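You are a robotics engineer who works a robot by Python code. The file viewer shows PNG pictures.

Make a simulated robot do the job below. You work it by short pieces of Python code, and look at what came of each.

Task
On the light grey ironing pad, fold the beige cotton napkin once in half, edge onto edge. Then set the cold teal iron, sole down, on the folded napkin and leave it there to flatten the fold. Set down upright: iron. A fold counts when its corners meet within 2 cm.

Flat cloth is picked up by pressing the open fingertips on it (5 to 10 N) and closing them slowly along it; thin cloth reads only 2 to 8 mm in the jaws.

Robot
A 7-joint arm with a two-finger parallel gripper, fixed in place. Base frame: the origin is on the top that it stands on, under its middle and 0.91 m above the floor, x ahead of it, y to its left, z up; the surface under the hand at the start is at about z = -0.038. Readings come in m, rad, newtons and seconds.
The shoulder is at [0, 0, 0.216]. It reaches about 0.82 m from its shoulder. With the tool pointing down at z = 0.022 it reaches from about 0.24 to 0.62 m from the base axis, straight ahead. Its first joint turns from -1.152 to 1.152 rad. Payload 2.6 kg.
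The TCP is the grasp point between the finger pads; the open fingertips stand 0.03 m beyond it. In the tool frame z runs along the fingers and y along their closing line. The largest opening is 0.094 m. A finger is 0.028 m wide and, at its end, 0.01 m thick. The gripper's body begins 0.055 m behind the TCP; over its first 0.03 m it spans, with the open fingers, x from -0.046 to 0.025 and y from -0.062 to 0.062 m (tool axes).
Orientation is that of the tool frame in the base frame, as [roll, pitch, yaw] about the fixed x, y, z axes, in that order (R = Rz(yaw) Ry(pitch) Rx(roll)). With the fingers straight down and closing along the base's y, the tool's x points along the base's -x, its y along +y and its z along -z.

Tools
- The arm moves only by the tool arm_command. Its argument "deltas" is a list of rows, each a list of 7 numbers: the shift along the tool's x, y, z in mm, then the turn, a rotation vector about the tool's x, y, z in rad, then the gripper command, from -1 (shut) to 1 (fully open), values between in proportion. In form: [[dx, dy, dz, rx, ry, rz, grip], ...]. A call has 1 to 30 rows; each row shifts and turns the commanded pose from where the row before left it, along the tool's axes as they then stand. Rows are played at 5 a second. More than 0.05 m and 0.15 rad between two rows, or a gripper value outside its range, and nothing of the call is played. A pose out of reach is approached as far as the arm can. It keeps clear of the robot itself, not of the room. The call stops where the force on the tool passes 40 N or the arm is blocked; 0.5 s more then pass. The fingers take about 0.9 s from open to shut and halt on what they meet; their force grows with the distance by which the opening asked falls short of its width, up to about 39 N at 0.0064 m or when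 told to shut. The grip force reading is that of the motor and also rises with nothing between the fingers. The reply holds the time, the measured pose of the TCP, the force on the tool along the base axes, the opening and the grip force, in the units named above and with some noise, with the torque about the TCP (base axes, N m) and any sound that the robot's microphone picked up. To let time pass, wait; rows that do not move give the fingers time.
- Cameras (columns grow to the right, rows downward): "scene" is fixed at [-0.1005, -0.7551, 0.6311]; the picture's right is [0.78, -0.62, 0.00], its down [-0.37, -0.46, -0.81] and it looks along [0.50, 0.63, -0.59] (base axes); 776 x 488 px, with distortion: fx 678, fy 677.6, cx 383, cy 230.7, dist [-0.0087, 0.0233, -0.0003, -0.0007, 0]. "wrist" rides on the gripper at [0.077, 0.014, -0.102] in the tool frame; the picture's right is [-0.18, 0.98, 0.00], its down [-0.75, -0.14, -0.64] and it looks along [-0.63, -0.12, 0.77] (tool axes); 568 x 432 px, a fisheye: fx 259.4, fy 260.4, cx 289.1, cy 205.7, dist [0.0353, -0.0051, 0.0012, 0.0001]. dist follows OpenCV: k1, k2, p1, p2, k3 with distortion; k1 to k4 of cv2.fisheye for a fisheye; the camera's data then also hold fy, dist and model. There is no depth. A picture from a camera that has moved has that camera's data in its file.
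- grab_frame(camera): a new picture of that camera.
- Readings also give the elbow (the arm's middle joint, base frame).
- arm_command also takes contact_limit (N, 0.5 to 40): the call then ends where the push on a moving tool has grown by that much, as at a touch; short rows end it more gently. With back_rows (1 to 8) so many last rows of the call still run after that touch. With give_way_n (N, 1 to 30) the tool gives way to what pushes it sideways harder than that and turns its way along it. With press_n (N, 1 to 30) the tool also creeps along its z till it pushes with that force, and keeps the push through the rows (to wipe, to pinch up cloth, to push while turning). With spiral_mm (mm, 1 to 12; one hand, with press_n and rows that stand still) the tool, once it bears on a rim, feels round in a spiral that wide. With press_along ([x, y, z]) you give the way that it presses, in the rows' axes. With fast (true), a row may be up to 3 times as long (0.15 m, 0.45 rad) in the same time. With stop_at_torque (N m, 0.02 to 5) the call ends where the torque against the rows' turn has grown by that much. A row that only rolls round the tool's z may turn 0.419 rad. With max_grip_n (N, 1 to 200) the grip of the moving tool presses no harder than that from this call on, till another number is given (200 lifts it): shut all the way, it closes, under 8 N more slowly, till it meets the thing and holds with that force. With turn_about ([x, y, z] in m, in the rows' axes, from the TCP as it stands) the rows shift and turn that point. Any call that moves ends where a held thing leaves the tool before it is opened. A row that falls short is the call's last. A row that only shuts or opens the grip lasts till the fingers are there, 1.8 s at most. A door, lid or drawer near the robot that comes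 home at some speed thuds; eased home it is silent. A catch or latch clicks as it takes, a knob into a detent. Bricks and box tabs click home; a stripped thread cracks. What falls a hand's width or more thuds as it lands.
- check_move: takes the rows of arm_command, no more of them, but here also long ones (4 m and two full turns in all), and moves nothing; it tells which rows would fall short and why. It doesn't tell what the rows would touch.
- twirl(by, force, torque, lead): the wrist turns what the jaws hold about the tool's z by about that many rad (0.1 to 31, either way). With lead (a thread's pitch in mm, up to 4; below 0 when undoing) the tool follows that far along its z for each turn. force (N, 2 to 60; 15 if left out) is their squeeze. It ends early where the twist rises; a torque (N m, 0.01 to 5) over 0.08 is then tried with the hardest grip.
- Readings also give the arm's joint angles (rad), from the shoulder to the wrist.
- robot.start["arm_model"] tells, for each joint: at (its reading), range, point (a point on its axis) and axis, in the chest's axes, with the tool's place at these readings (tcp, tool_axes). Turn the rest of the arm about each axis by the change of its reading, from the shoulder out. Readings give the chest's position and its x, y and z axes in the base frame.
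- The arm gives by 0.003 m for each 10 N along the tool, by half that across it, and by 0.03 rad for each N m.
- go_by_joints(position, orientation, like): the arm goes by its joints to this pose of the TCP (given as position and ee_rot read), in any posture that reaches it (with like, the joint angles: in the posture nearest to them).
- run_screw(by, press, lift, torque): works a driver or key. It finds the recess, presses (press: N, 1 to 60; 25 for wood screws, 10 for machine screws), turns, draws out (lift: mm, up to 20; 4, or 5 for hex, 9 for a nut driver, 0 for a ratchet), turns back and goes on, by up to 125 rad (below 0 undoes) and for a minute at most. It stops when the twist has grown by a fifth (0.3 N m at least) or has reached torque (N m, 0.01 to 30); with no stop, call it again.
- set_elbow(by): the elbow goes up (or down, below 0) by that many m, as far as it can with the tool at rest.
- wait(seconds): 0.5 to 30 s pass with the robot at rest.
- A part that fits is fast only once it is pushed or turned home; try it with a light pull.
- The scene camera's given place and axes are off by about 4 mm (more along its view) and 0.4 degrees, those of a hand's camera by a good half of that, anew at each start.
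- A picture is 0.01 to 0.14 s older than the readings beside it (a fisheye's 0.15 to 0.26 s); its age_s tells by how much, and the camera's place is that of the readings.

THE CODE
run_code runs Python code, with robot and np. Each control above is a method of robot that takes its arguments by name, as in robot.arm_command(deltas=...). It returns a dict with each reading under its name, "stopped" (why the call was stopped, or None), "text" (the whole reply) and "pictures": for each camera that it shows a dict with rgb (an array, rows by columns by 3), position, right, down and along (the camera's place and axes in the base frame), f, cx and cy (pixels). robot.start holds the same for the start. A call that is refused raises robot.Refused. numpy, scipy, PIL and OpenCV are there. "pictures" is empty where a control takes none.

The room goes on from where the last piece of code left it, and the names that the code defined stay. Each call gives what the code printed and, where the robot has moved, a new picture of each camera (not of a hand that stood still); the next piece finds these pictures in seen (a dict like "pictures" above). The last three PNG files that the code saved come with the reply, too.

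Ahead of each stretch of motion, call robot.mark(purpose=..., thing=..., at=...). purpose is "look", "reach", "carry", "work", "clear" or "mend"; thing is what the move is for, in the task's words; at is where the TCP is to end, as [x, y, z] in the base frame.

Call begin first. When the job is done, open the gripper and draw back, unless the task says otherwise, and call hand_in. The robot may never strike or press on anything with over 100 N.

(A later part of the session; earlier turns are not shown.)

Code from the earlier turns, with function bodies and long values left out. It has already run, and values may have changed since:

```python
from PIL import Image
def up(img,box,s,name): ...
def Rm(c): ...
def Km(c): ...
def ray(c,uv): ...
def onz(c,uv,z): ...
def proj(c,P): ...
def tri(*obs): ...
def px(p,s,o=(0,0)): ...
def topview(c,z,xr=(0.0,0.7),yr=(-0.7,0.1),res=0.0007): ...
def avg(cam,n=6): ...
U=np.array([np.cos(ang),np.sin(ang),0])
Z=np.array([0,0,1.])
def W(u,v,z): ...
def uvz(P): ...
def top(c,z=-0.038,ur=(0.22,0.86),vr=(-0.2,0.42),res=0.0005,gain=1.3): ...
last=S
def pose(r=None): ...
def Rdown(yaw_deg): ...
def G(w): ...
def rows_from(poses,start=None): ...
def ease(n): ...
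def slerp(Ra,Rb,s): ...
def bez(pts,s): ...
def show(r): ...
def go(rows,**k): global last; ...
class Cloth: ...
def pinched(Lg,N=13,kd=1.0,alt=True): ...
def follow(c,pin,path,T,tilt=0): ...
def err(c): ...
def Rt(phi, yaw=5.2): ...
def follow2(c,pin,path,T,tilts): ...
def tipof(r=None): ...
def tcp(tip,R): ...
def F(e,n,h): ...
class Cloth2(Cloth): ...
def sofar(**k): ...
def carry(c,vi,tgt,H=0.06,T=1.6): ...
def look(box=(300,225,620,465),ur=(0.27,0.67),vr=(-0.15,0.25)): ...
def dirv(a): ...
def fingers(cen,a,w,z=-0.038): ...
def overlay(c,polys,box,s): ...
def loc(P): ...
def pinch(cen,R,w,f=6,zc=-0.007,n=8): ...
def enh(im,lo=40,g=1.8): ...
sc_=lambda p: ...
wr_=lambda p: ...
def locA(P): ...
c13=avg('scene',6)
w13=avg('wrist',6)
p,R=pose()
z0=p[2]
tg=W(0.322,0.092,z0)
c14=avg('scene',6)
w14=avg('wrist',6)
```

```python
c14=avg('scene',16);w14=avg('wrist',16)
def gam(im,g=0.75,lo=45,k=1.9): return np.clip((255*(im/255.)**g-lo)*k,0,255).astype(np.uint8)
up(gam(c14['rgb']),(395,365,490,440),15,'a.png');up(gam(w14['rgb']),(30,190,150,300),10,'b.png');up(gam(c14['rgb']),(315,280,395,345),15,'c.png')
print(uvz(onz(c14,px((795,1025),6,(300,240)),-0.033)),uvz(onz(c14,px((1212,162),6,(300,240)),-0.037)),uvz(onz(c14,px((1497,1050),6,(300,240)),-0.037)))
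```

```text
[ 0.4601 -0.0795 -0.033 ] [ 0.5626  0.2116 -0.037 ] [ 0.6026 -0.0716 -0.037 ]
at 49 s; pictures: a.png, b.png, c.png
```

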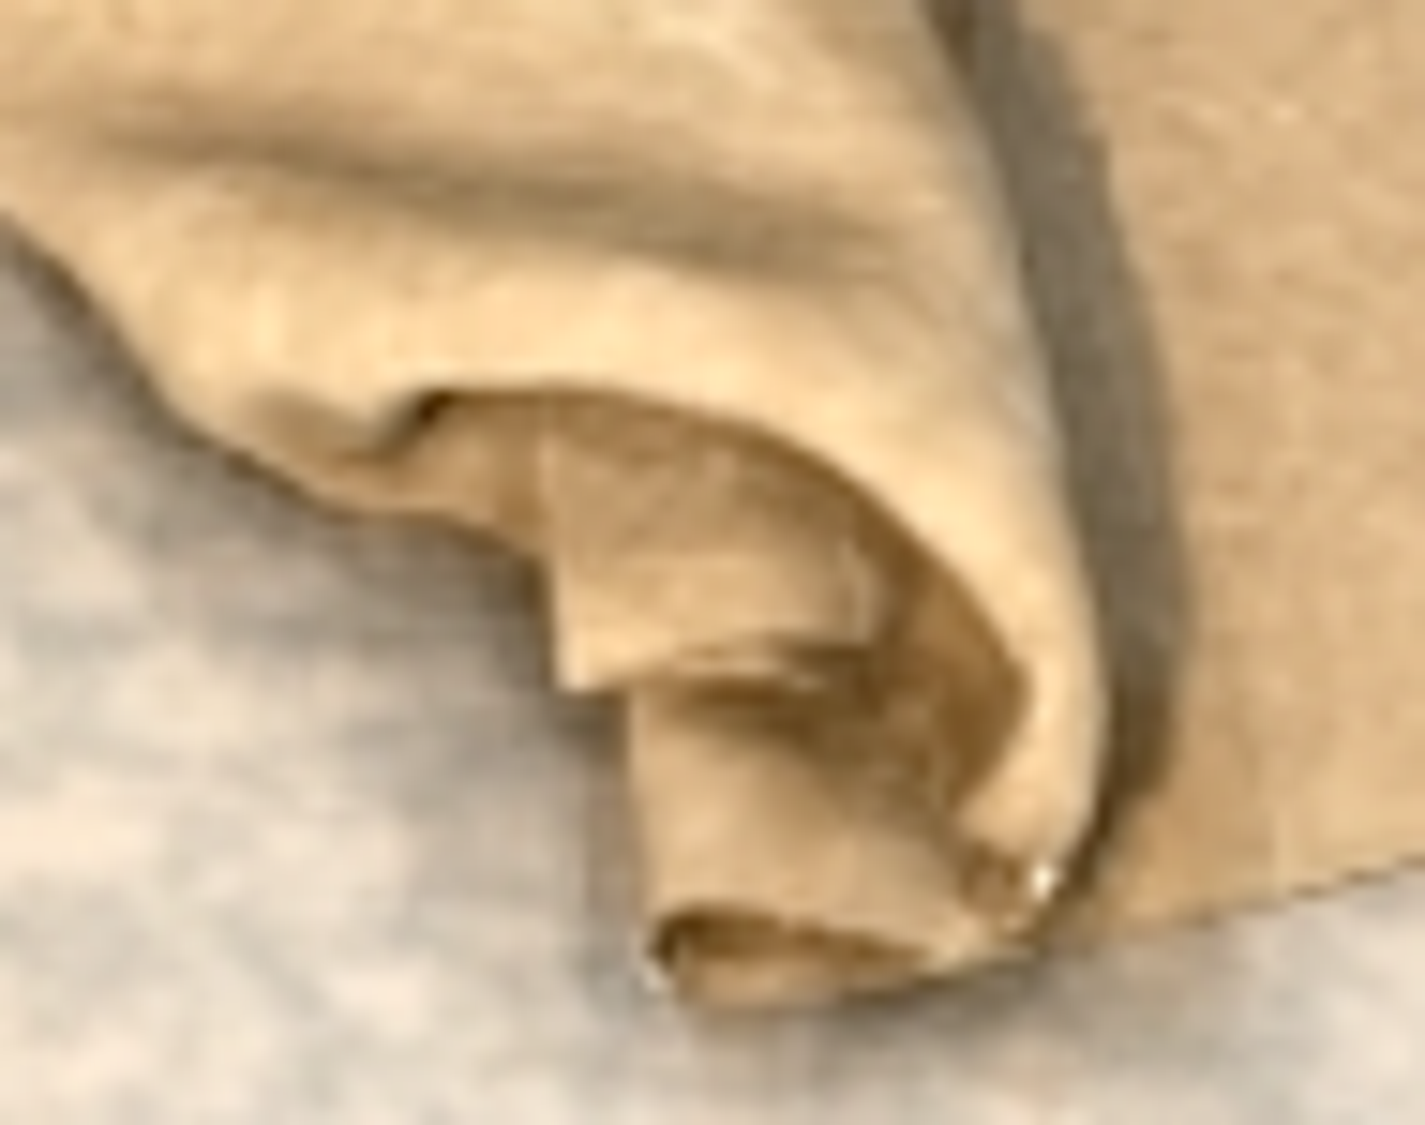

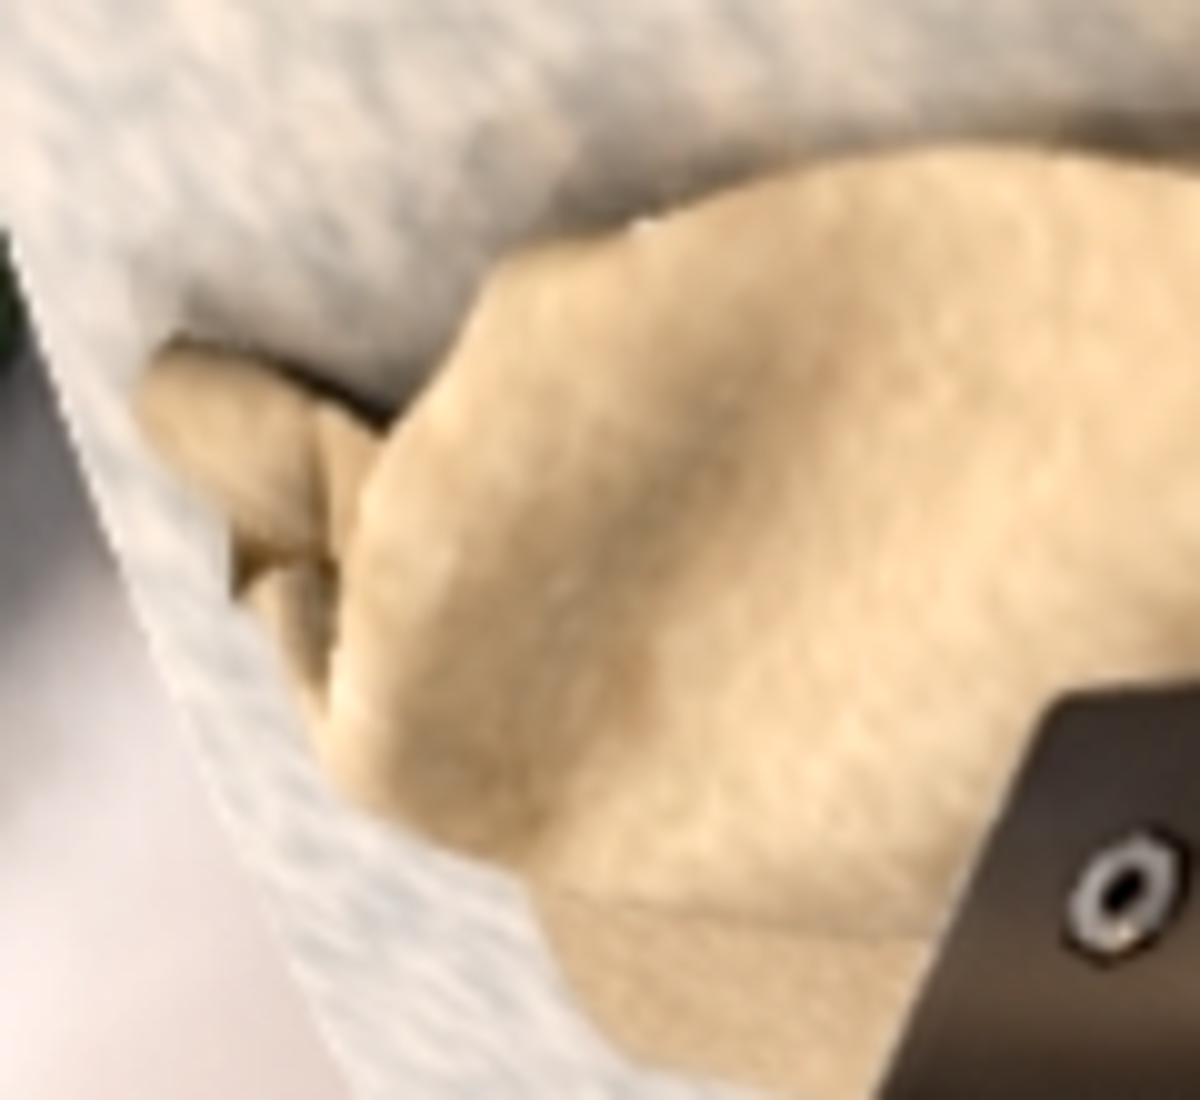

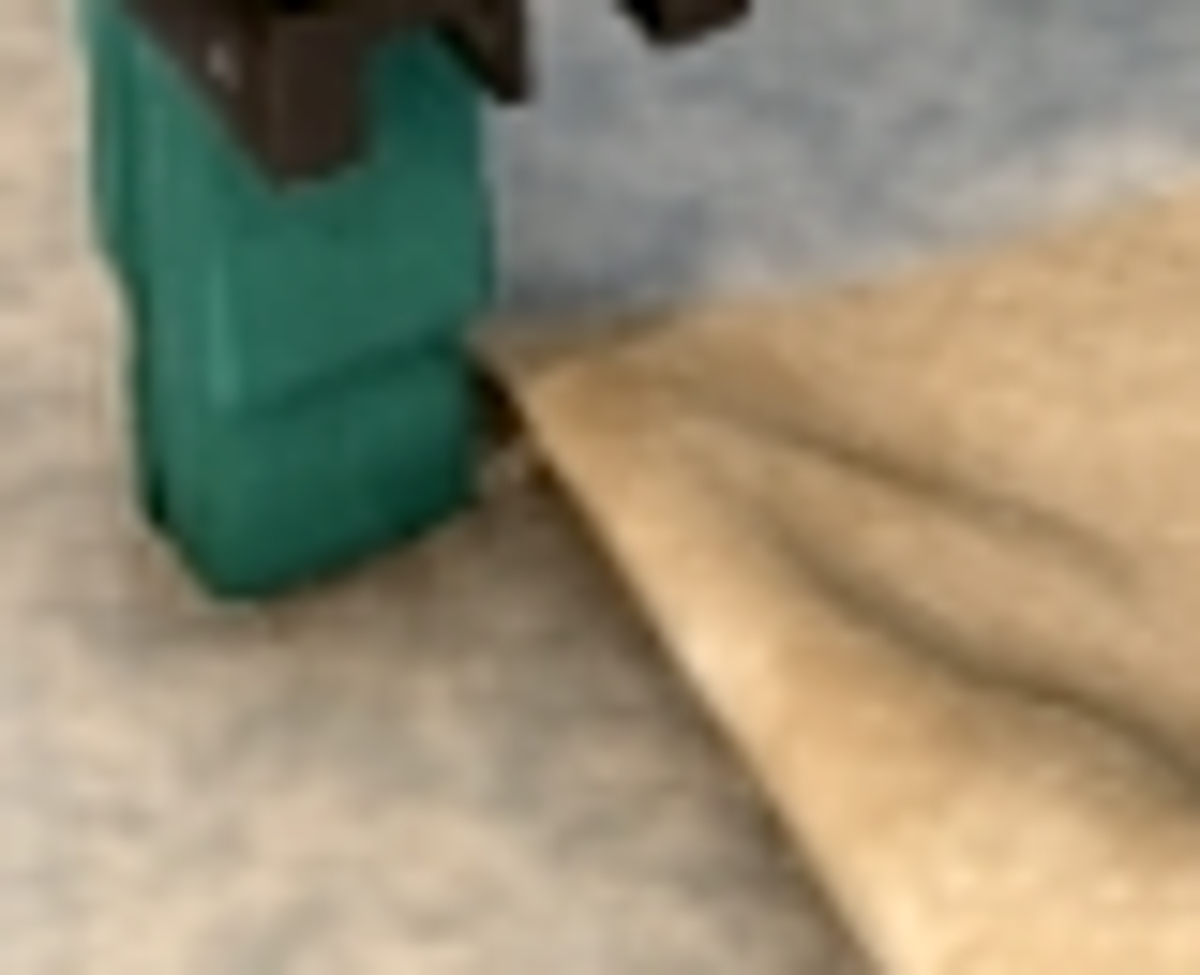

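```python
p,R=pose(); tg=p+dirv(108)*0.034
robot.mark(purpose='mend',thing='beige cotton napkin',at=list(map(float,tg)))
go(rows_from([(p+(tg-p)*s,R,-1) for s in np.arange(1,7)/6]),press_n=4)
c15=avg('scene',12)
up(gam(c15['rgb']),(380,355,490,440),13,'a.png');up(enh(c15['rgb']),(300,240,560,440),6,'b.png')
```

```text
stopped None t 50.5 uvz [ 0.3111  0.123  -0.0055] rot [-3.137, -0.005, 3.006] F [-0.8, -1.7, 4.0] M [-0.08, -0.04, -0.04] w 0.0001 gf 30.7 q [0.302, 0.55, -0.08, 2.18, -0.028, 0.483, -0.443]
  > joints allow a turn about the tool's z of: [5.236, -3.316]
at 51 s; pictures: scene, wrist, a.png, b.png
```

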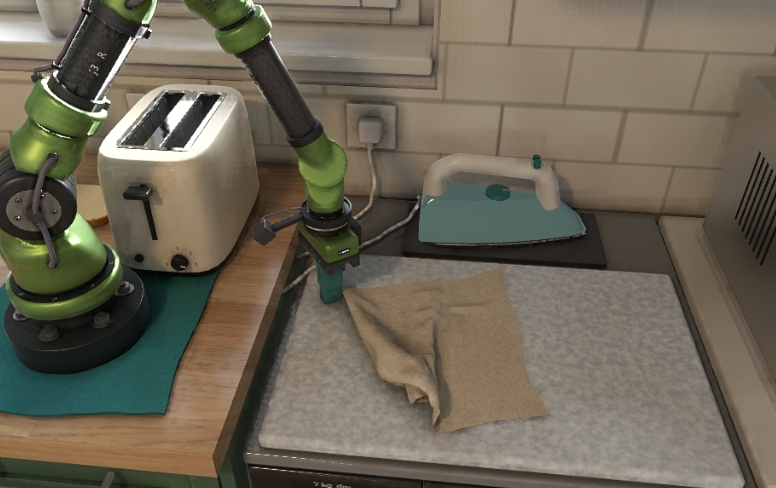

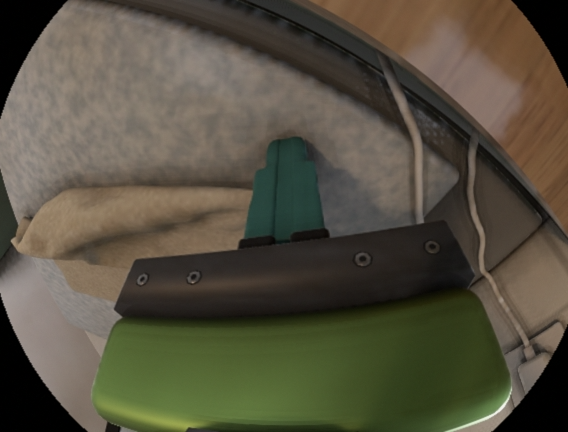

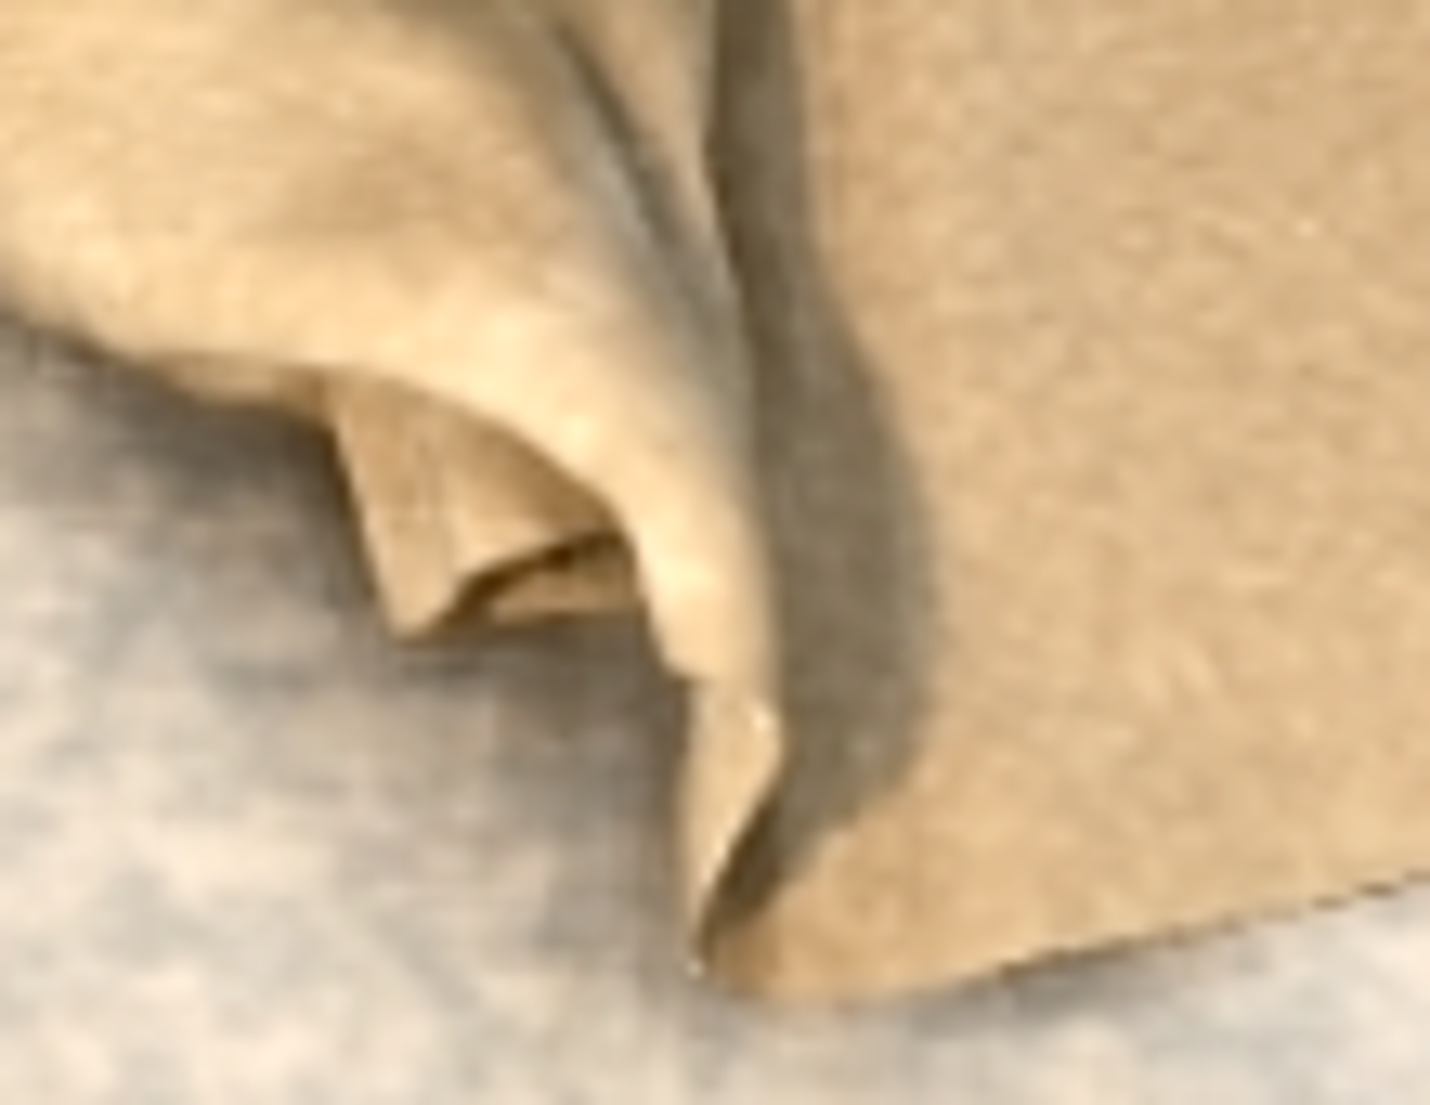

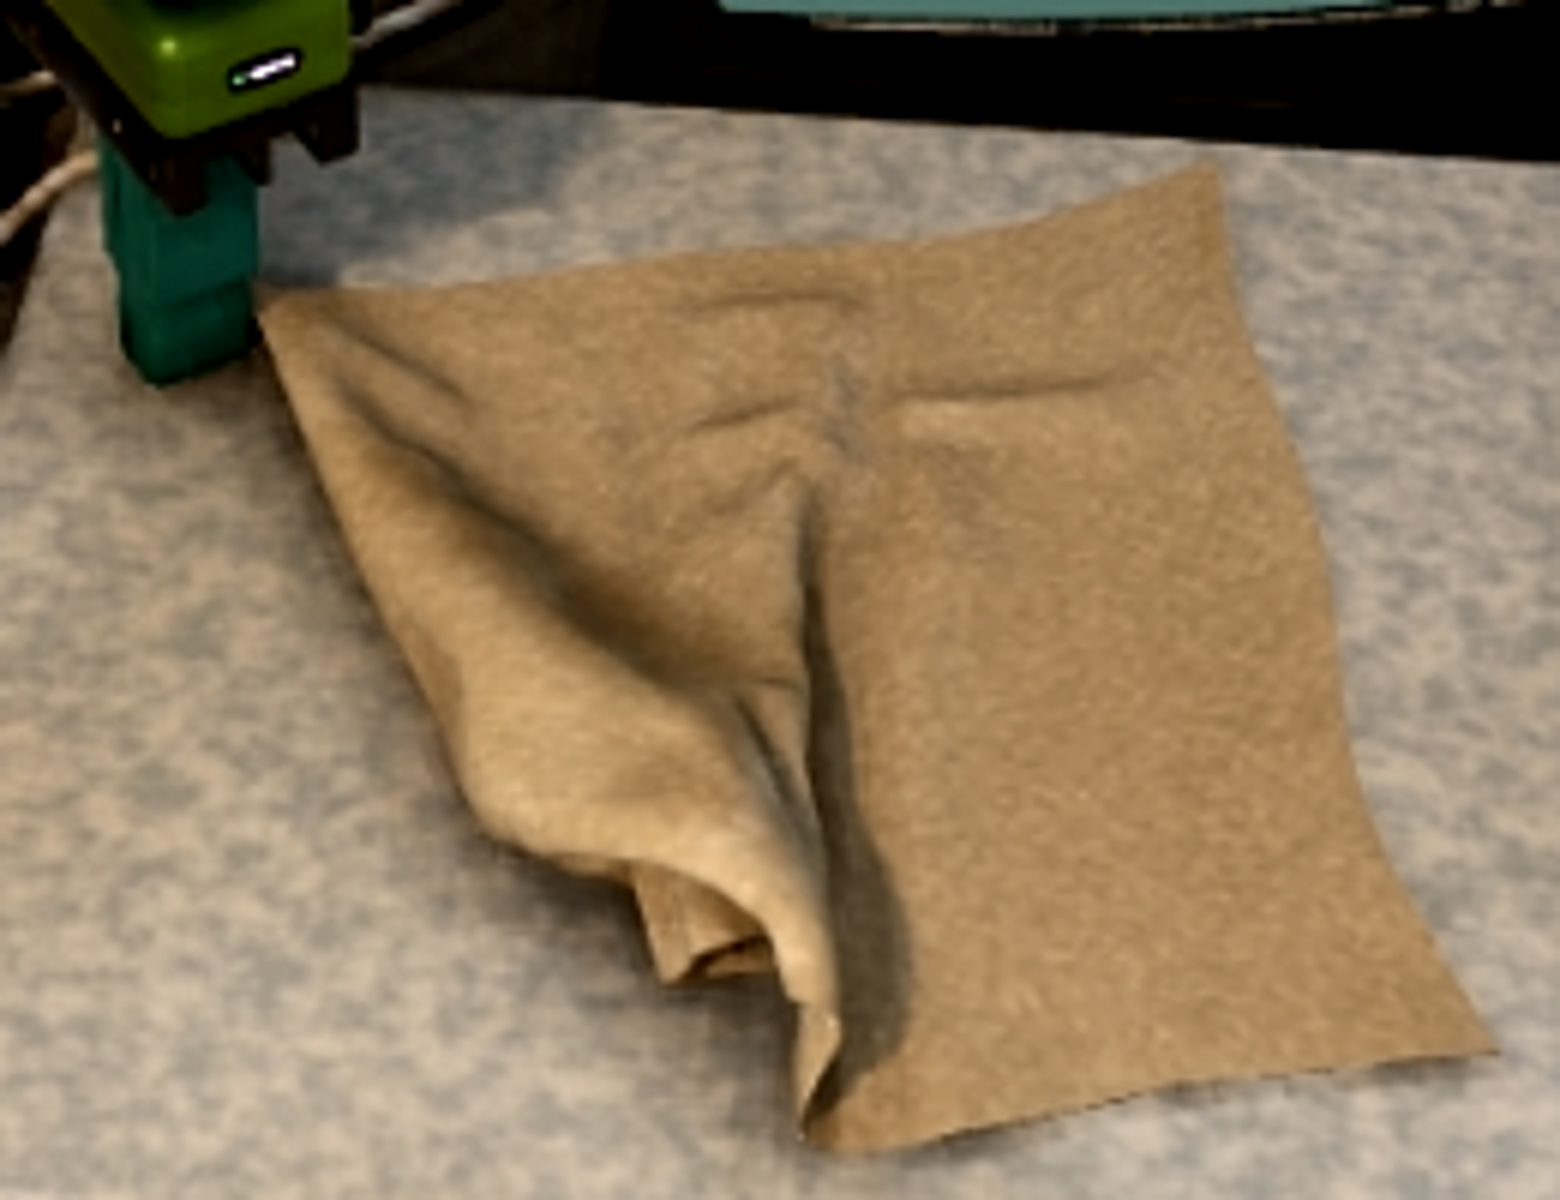

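```python
Dq=onz(c15,px((410,640),13,(380,355)),-0.037); print(uvz(Dq))
p,R=pose(); RD=Rt(0,-35); tg=Dq*[1,1,0]-dirv(55)*0.022+Z*0.03
robot.mark(purpose='mend',thing='beige cotton napkin',at=list(map(float,Dq*[1,1,0]-Z*0.007)))
ps=[(p+Z*0.006,R,-1)]+[(bez([p+Z*0.006,p+Z*0.07,tg+Z*0.04-U*0.03,tg],s),slerp(R,RD,s),G(0.05*min(1,0.2+s*1.5))) for s in ease(11)]
rows=rows_from(ps); print(np.abs(np.array(rows)).max(0)); go(rows)
c16=avg('scene',8);w16=avg('wrist',12)
up(gam(w16['rgb']),(190,90,400,250),7,'a.png');up(gam(c16['rgb']),(315,270,395,335),12,'b.png')
```

```text
[ 0.4341 -0.068  -0.037 ]
[16.0388 46.0271 13.7608  0.0005  0.0008  0.0489  1.    ]
stopped None t 54.0 uvz [ 0.4226 -0.0846  0.0263] rot [3.137, 0.004, -2.932] F [0.7, 0.9, 1.0] M [0.01, -0.02, -0.01] w 0.05 gf 0.1 q [0.92, 0.656, -0.042, 1.789, -0.168, 0.815, -1.412]
  > joints allow a turn about the tool's z of: [6.109, -1.745]
at 54 s; pictures: scene, wrist, a.png, b.png
```

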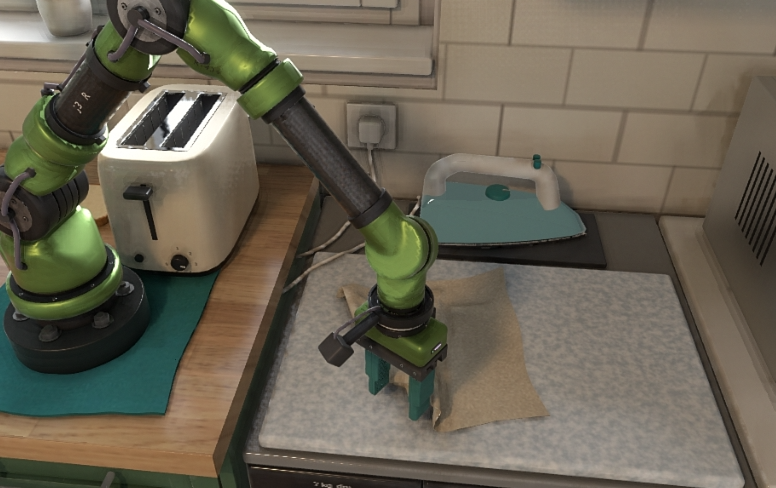

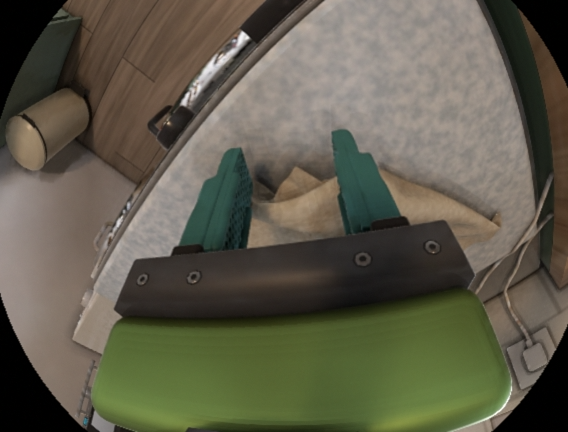

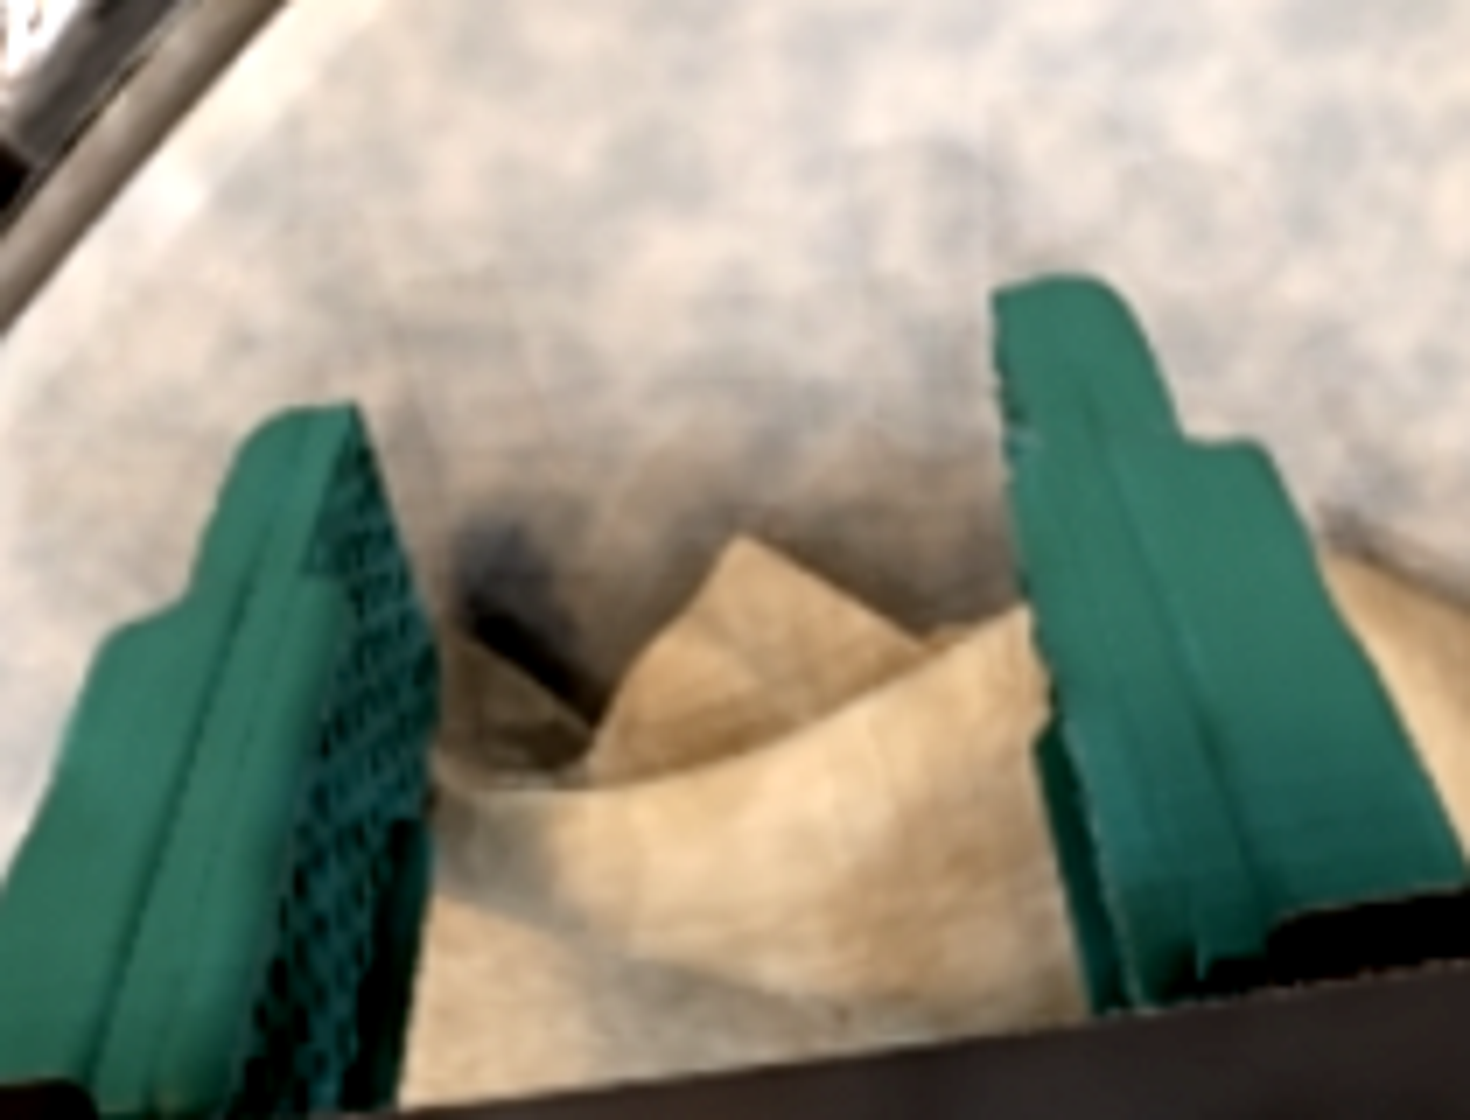

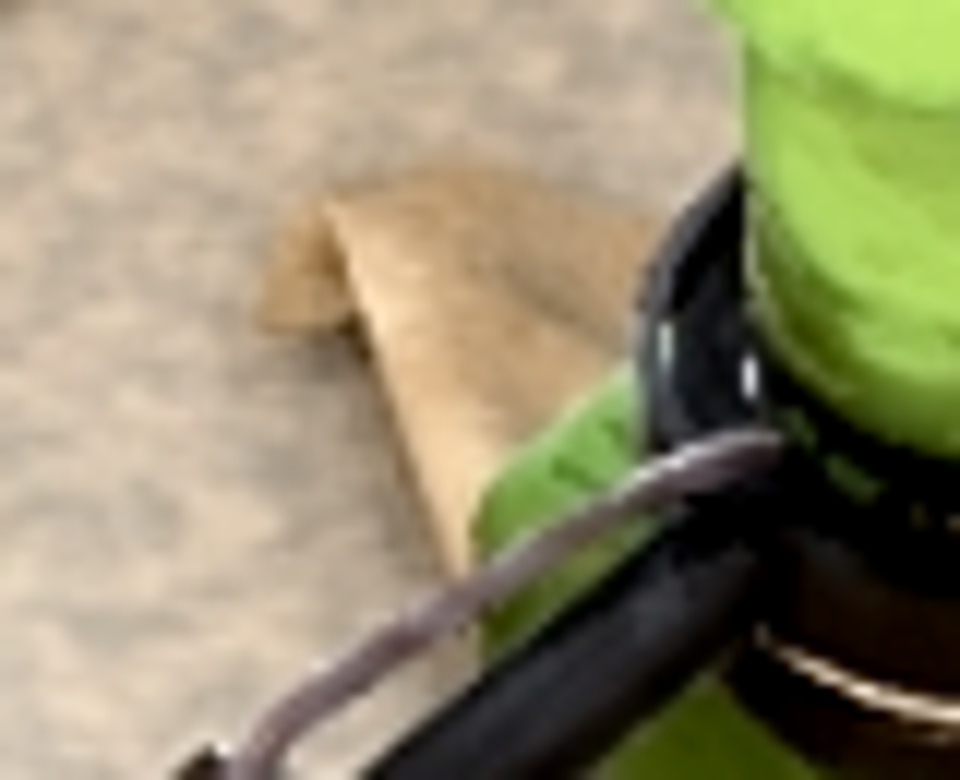

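```python
P,e=tri((c15,px((410,640),13,(380,355))),(w16,px((742,535),7,(190,90)))); print(uvz(P),e,uvz(onz(w16,px((742,535),7,(190,90)),-0.036)))
Dq=onz(w16,px((742,535),7,(190,90)),-0.036)*[1,1,0]
p,R=pose(); q=Dq+dirv(55)*-0.002+Z*-0.001
go(rows_from([(bez([p,q+Z*0.012-dirv(55)*0.004,q],s),RD,g) for s,g in zip(ease(5),[G(0.035),G(0.015),-1,-1,-1])]))
go([[0,0,0,0,0,0,-1]]*5,press_n=4)
if last['wrist_force'][2]>2:
    p,R=pose(); z0=p[2]; tg=W(0.352,-0.104,z0); Re=Rt(0,-50)
    robot.mark(purpose='mend',thing='beige cotton napkin',at=list(map(float,tg)))
    go(rows_from([(bez([p,W(0.405,-0.098,z0),tg],s),slerp(R,Re,s),-1) for s in np.arange(1,16)/15]),press_n=4)
c17=avg('scene',8);w17=avg('wrist',6)
up(enh(c17['rgb']),(290,240,560,450),6,'a.png');up(enh(w17['rgb']),(70,70,520,290),3,'b.png')
```

```text
[ 0.4346 -0.066  -0.0383] [0.0009 0.0009] [ 0.4343 -0.0662 -0.036 ]
stopped None t 55.3 uvz [ 0.4324 -0.0672 -0.0016] rot [3.141, -0.005, -2.939] F [-0.2, 0.0, 0.3] M [0.01, -0.02, 0.0] w 0.0 gf 27.6 q [0.871, 0.731, -0.045, 1.756, -0.155, 0.763, -1.339]
  > joints allow a turn about the tool's z of: [5.934, -1.92]
stopped None t 56.5 uvz [ 0.4326 -0.0689 -0.0067] rot [-3.14, -0.003, -2.939] F [-1.0, 0.9, 3.2] M [0.04, -0.01, -0.02] w 0.0 gf 27.7 q [0.873, 0.745, -0.044, 1.756, -0.15, 0.747, -1.335]
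  > mean force: [-0.39, -0.06, 1.08]
  > joints allow a turn about the tool's z of: [5.934, -1.92]
stopped None t 59.9 uvz [ 0.3519 -0.1051 -0.0062] rot [-3.14, 0.005, 3.092] F [0.7, -1.1, 3.7] M [-0.03, -0.09, -0.01] w 0.0 gf 27.3 q [0.969, 0.606, -0.086, 2.058, -0.03, 0.553, -1.23]
  > joints allow a turn about the tool's z of: [5.934, -1.92]
at 60 s; pictures: scene, wrist, a.png, b.png
```

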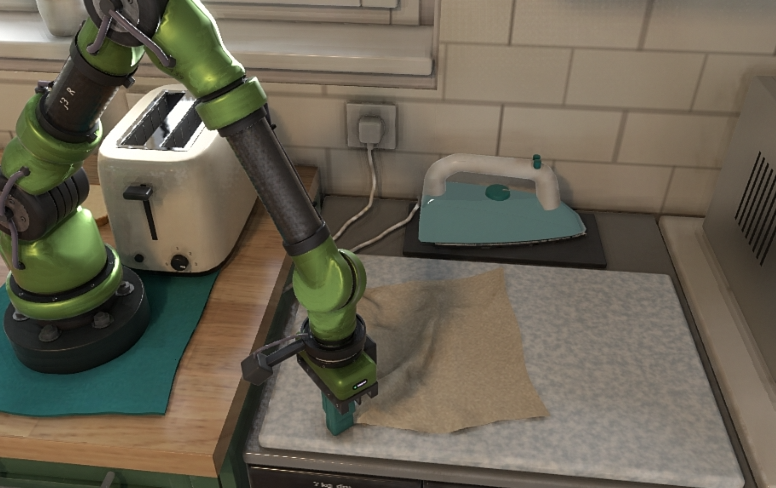

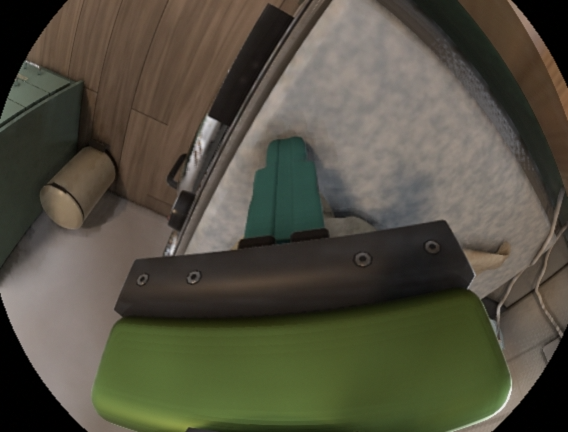

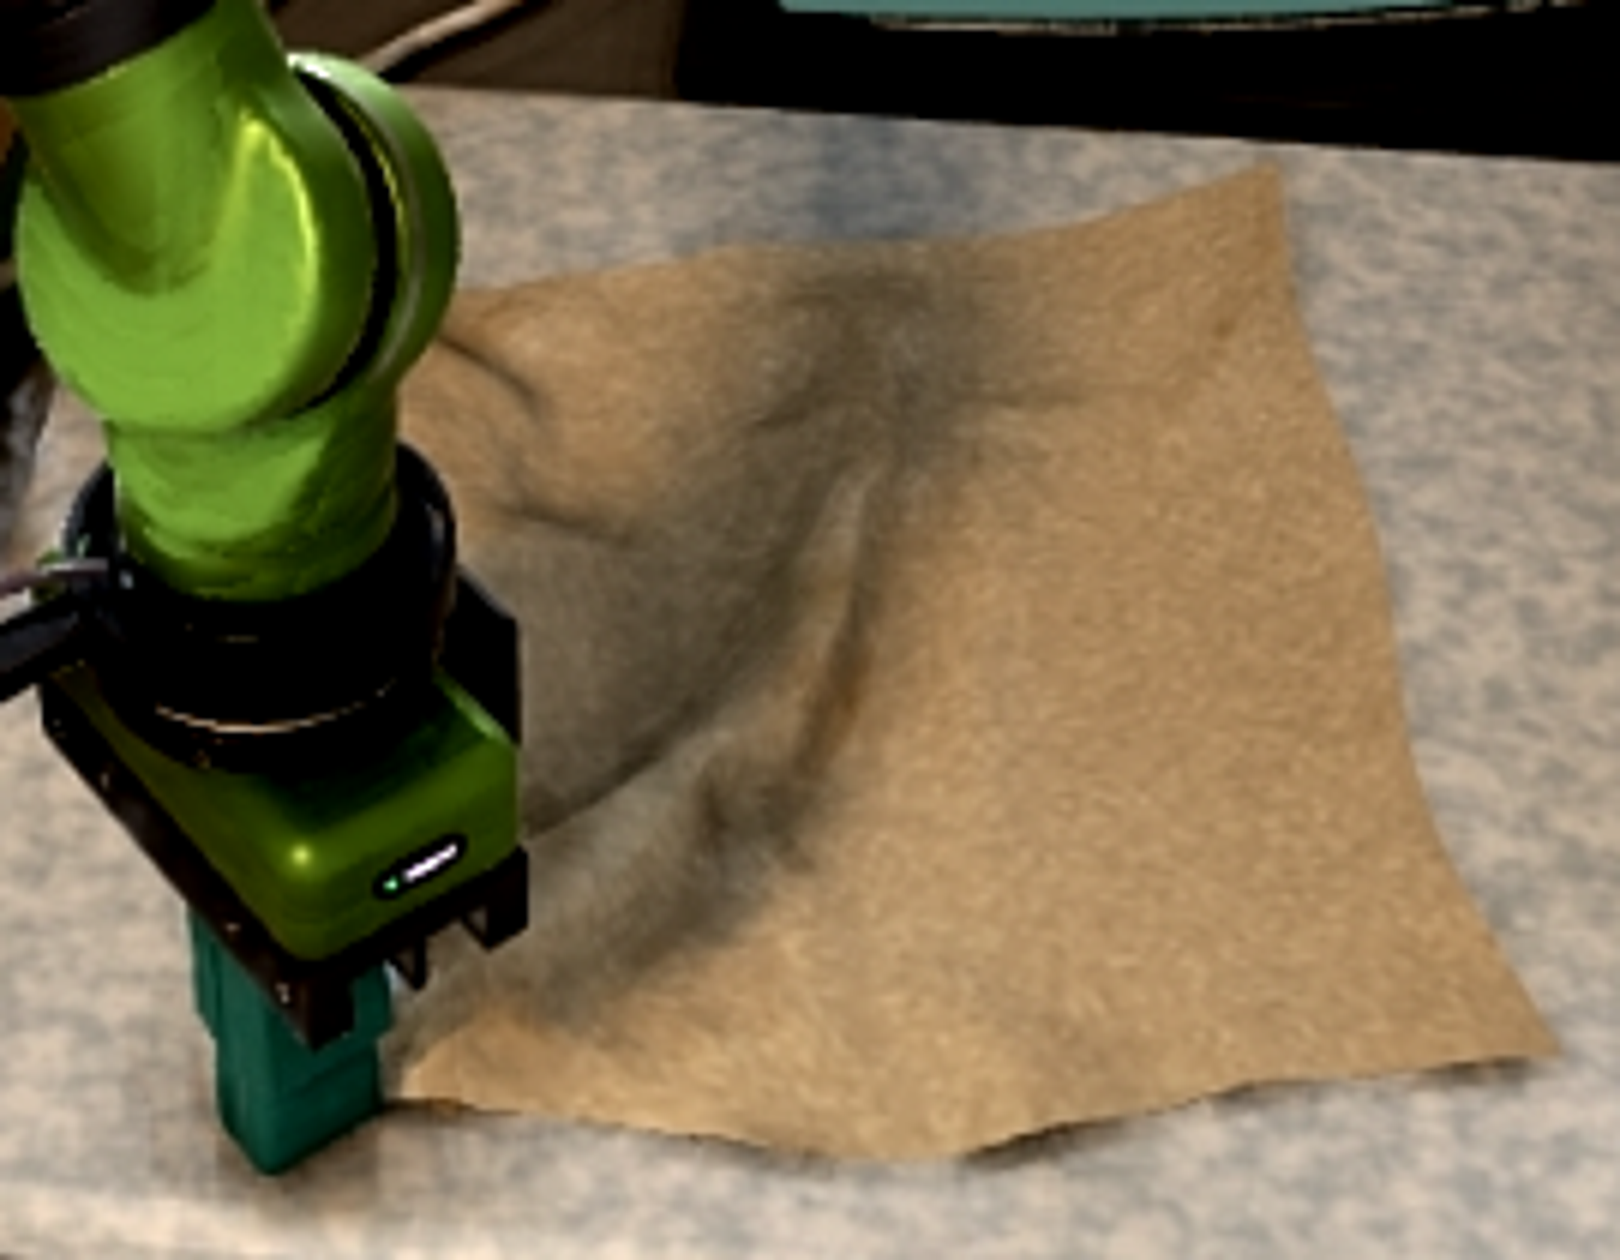

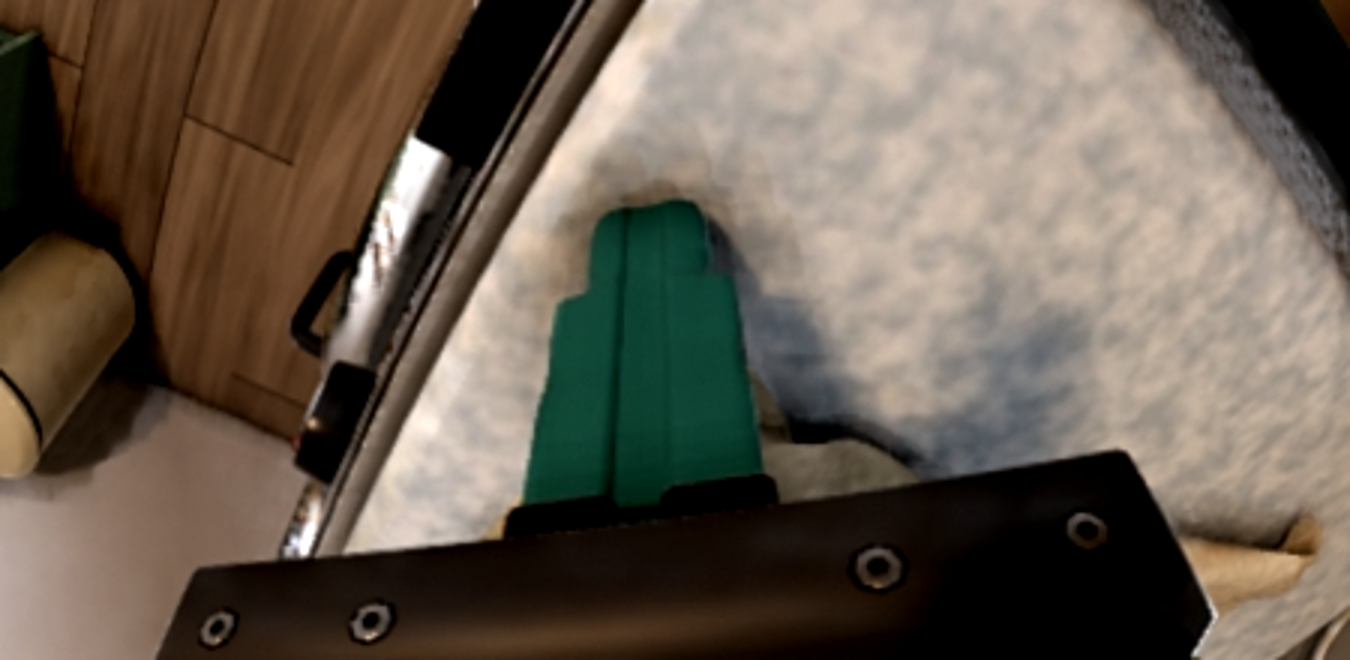

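```python
p,R=pose(); tg=W(0.375,-0.05,0.075); Re=Rt(0,-75)
robot.mark(purpose='clear',thing='beige cotton napkin',at=list(map(float,tg)))
rows=rows_from([(p+Z*0.006,R,-1)]+[(bez([p+Z*0.006,p+Z*0.06,tg],s),slerp(R,Re,s),G(0.06*min(1,0.2+s*1.5))) for s in ease(6)]); go(rows)
c18=avg('scene',8);w18=avg('wrist',12)
up(gam(w18['rgb']),(150,70,530,260),4,'a.png');up(gam(c18['rgb']),(310,340,450,450),10,'b.png');Image.fromarray(top(w18,ur=(0.27,0.55),vr=(-0.15,0.2),res=0.0003)).save('c.png')
```

```text
stopped None t 61.8 uvz [ 0.3756 -0.0491  0.0745] rot [3.139, -0.005, 2.648] F [0.0, 0.1, -0.3] M [0.03, 0.04, 0.01] w 0.0599 gf 0.0 q [0.684, 0.435, -0.232, 1.988, -0.084, 0.86, -0.731]
  > joints allow a turn about the tool's z of: [5.585, -2.443]
at 62 s; pictures: scene, wrist, a.png, b.png, c.png
```

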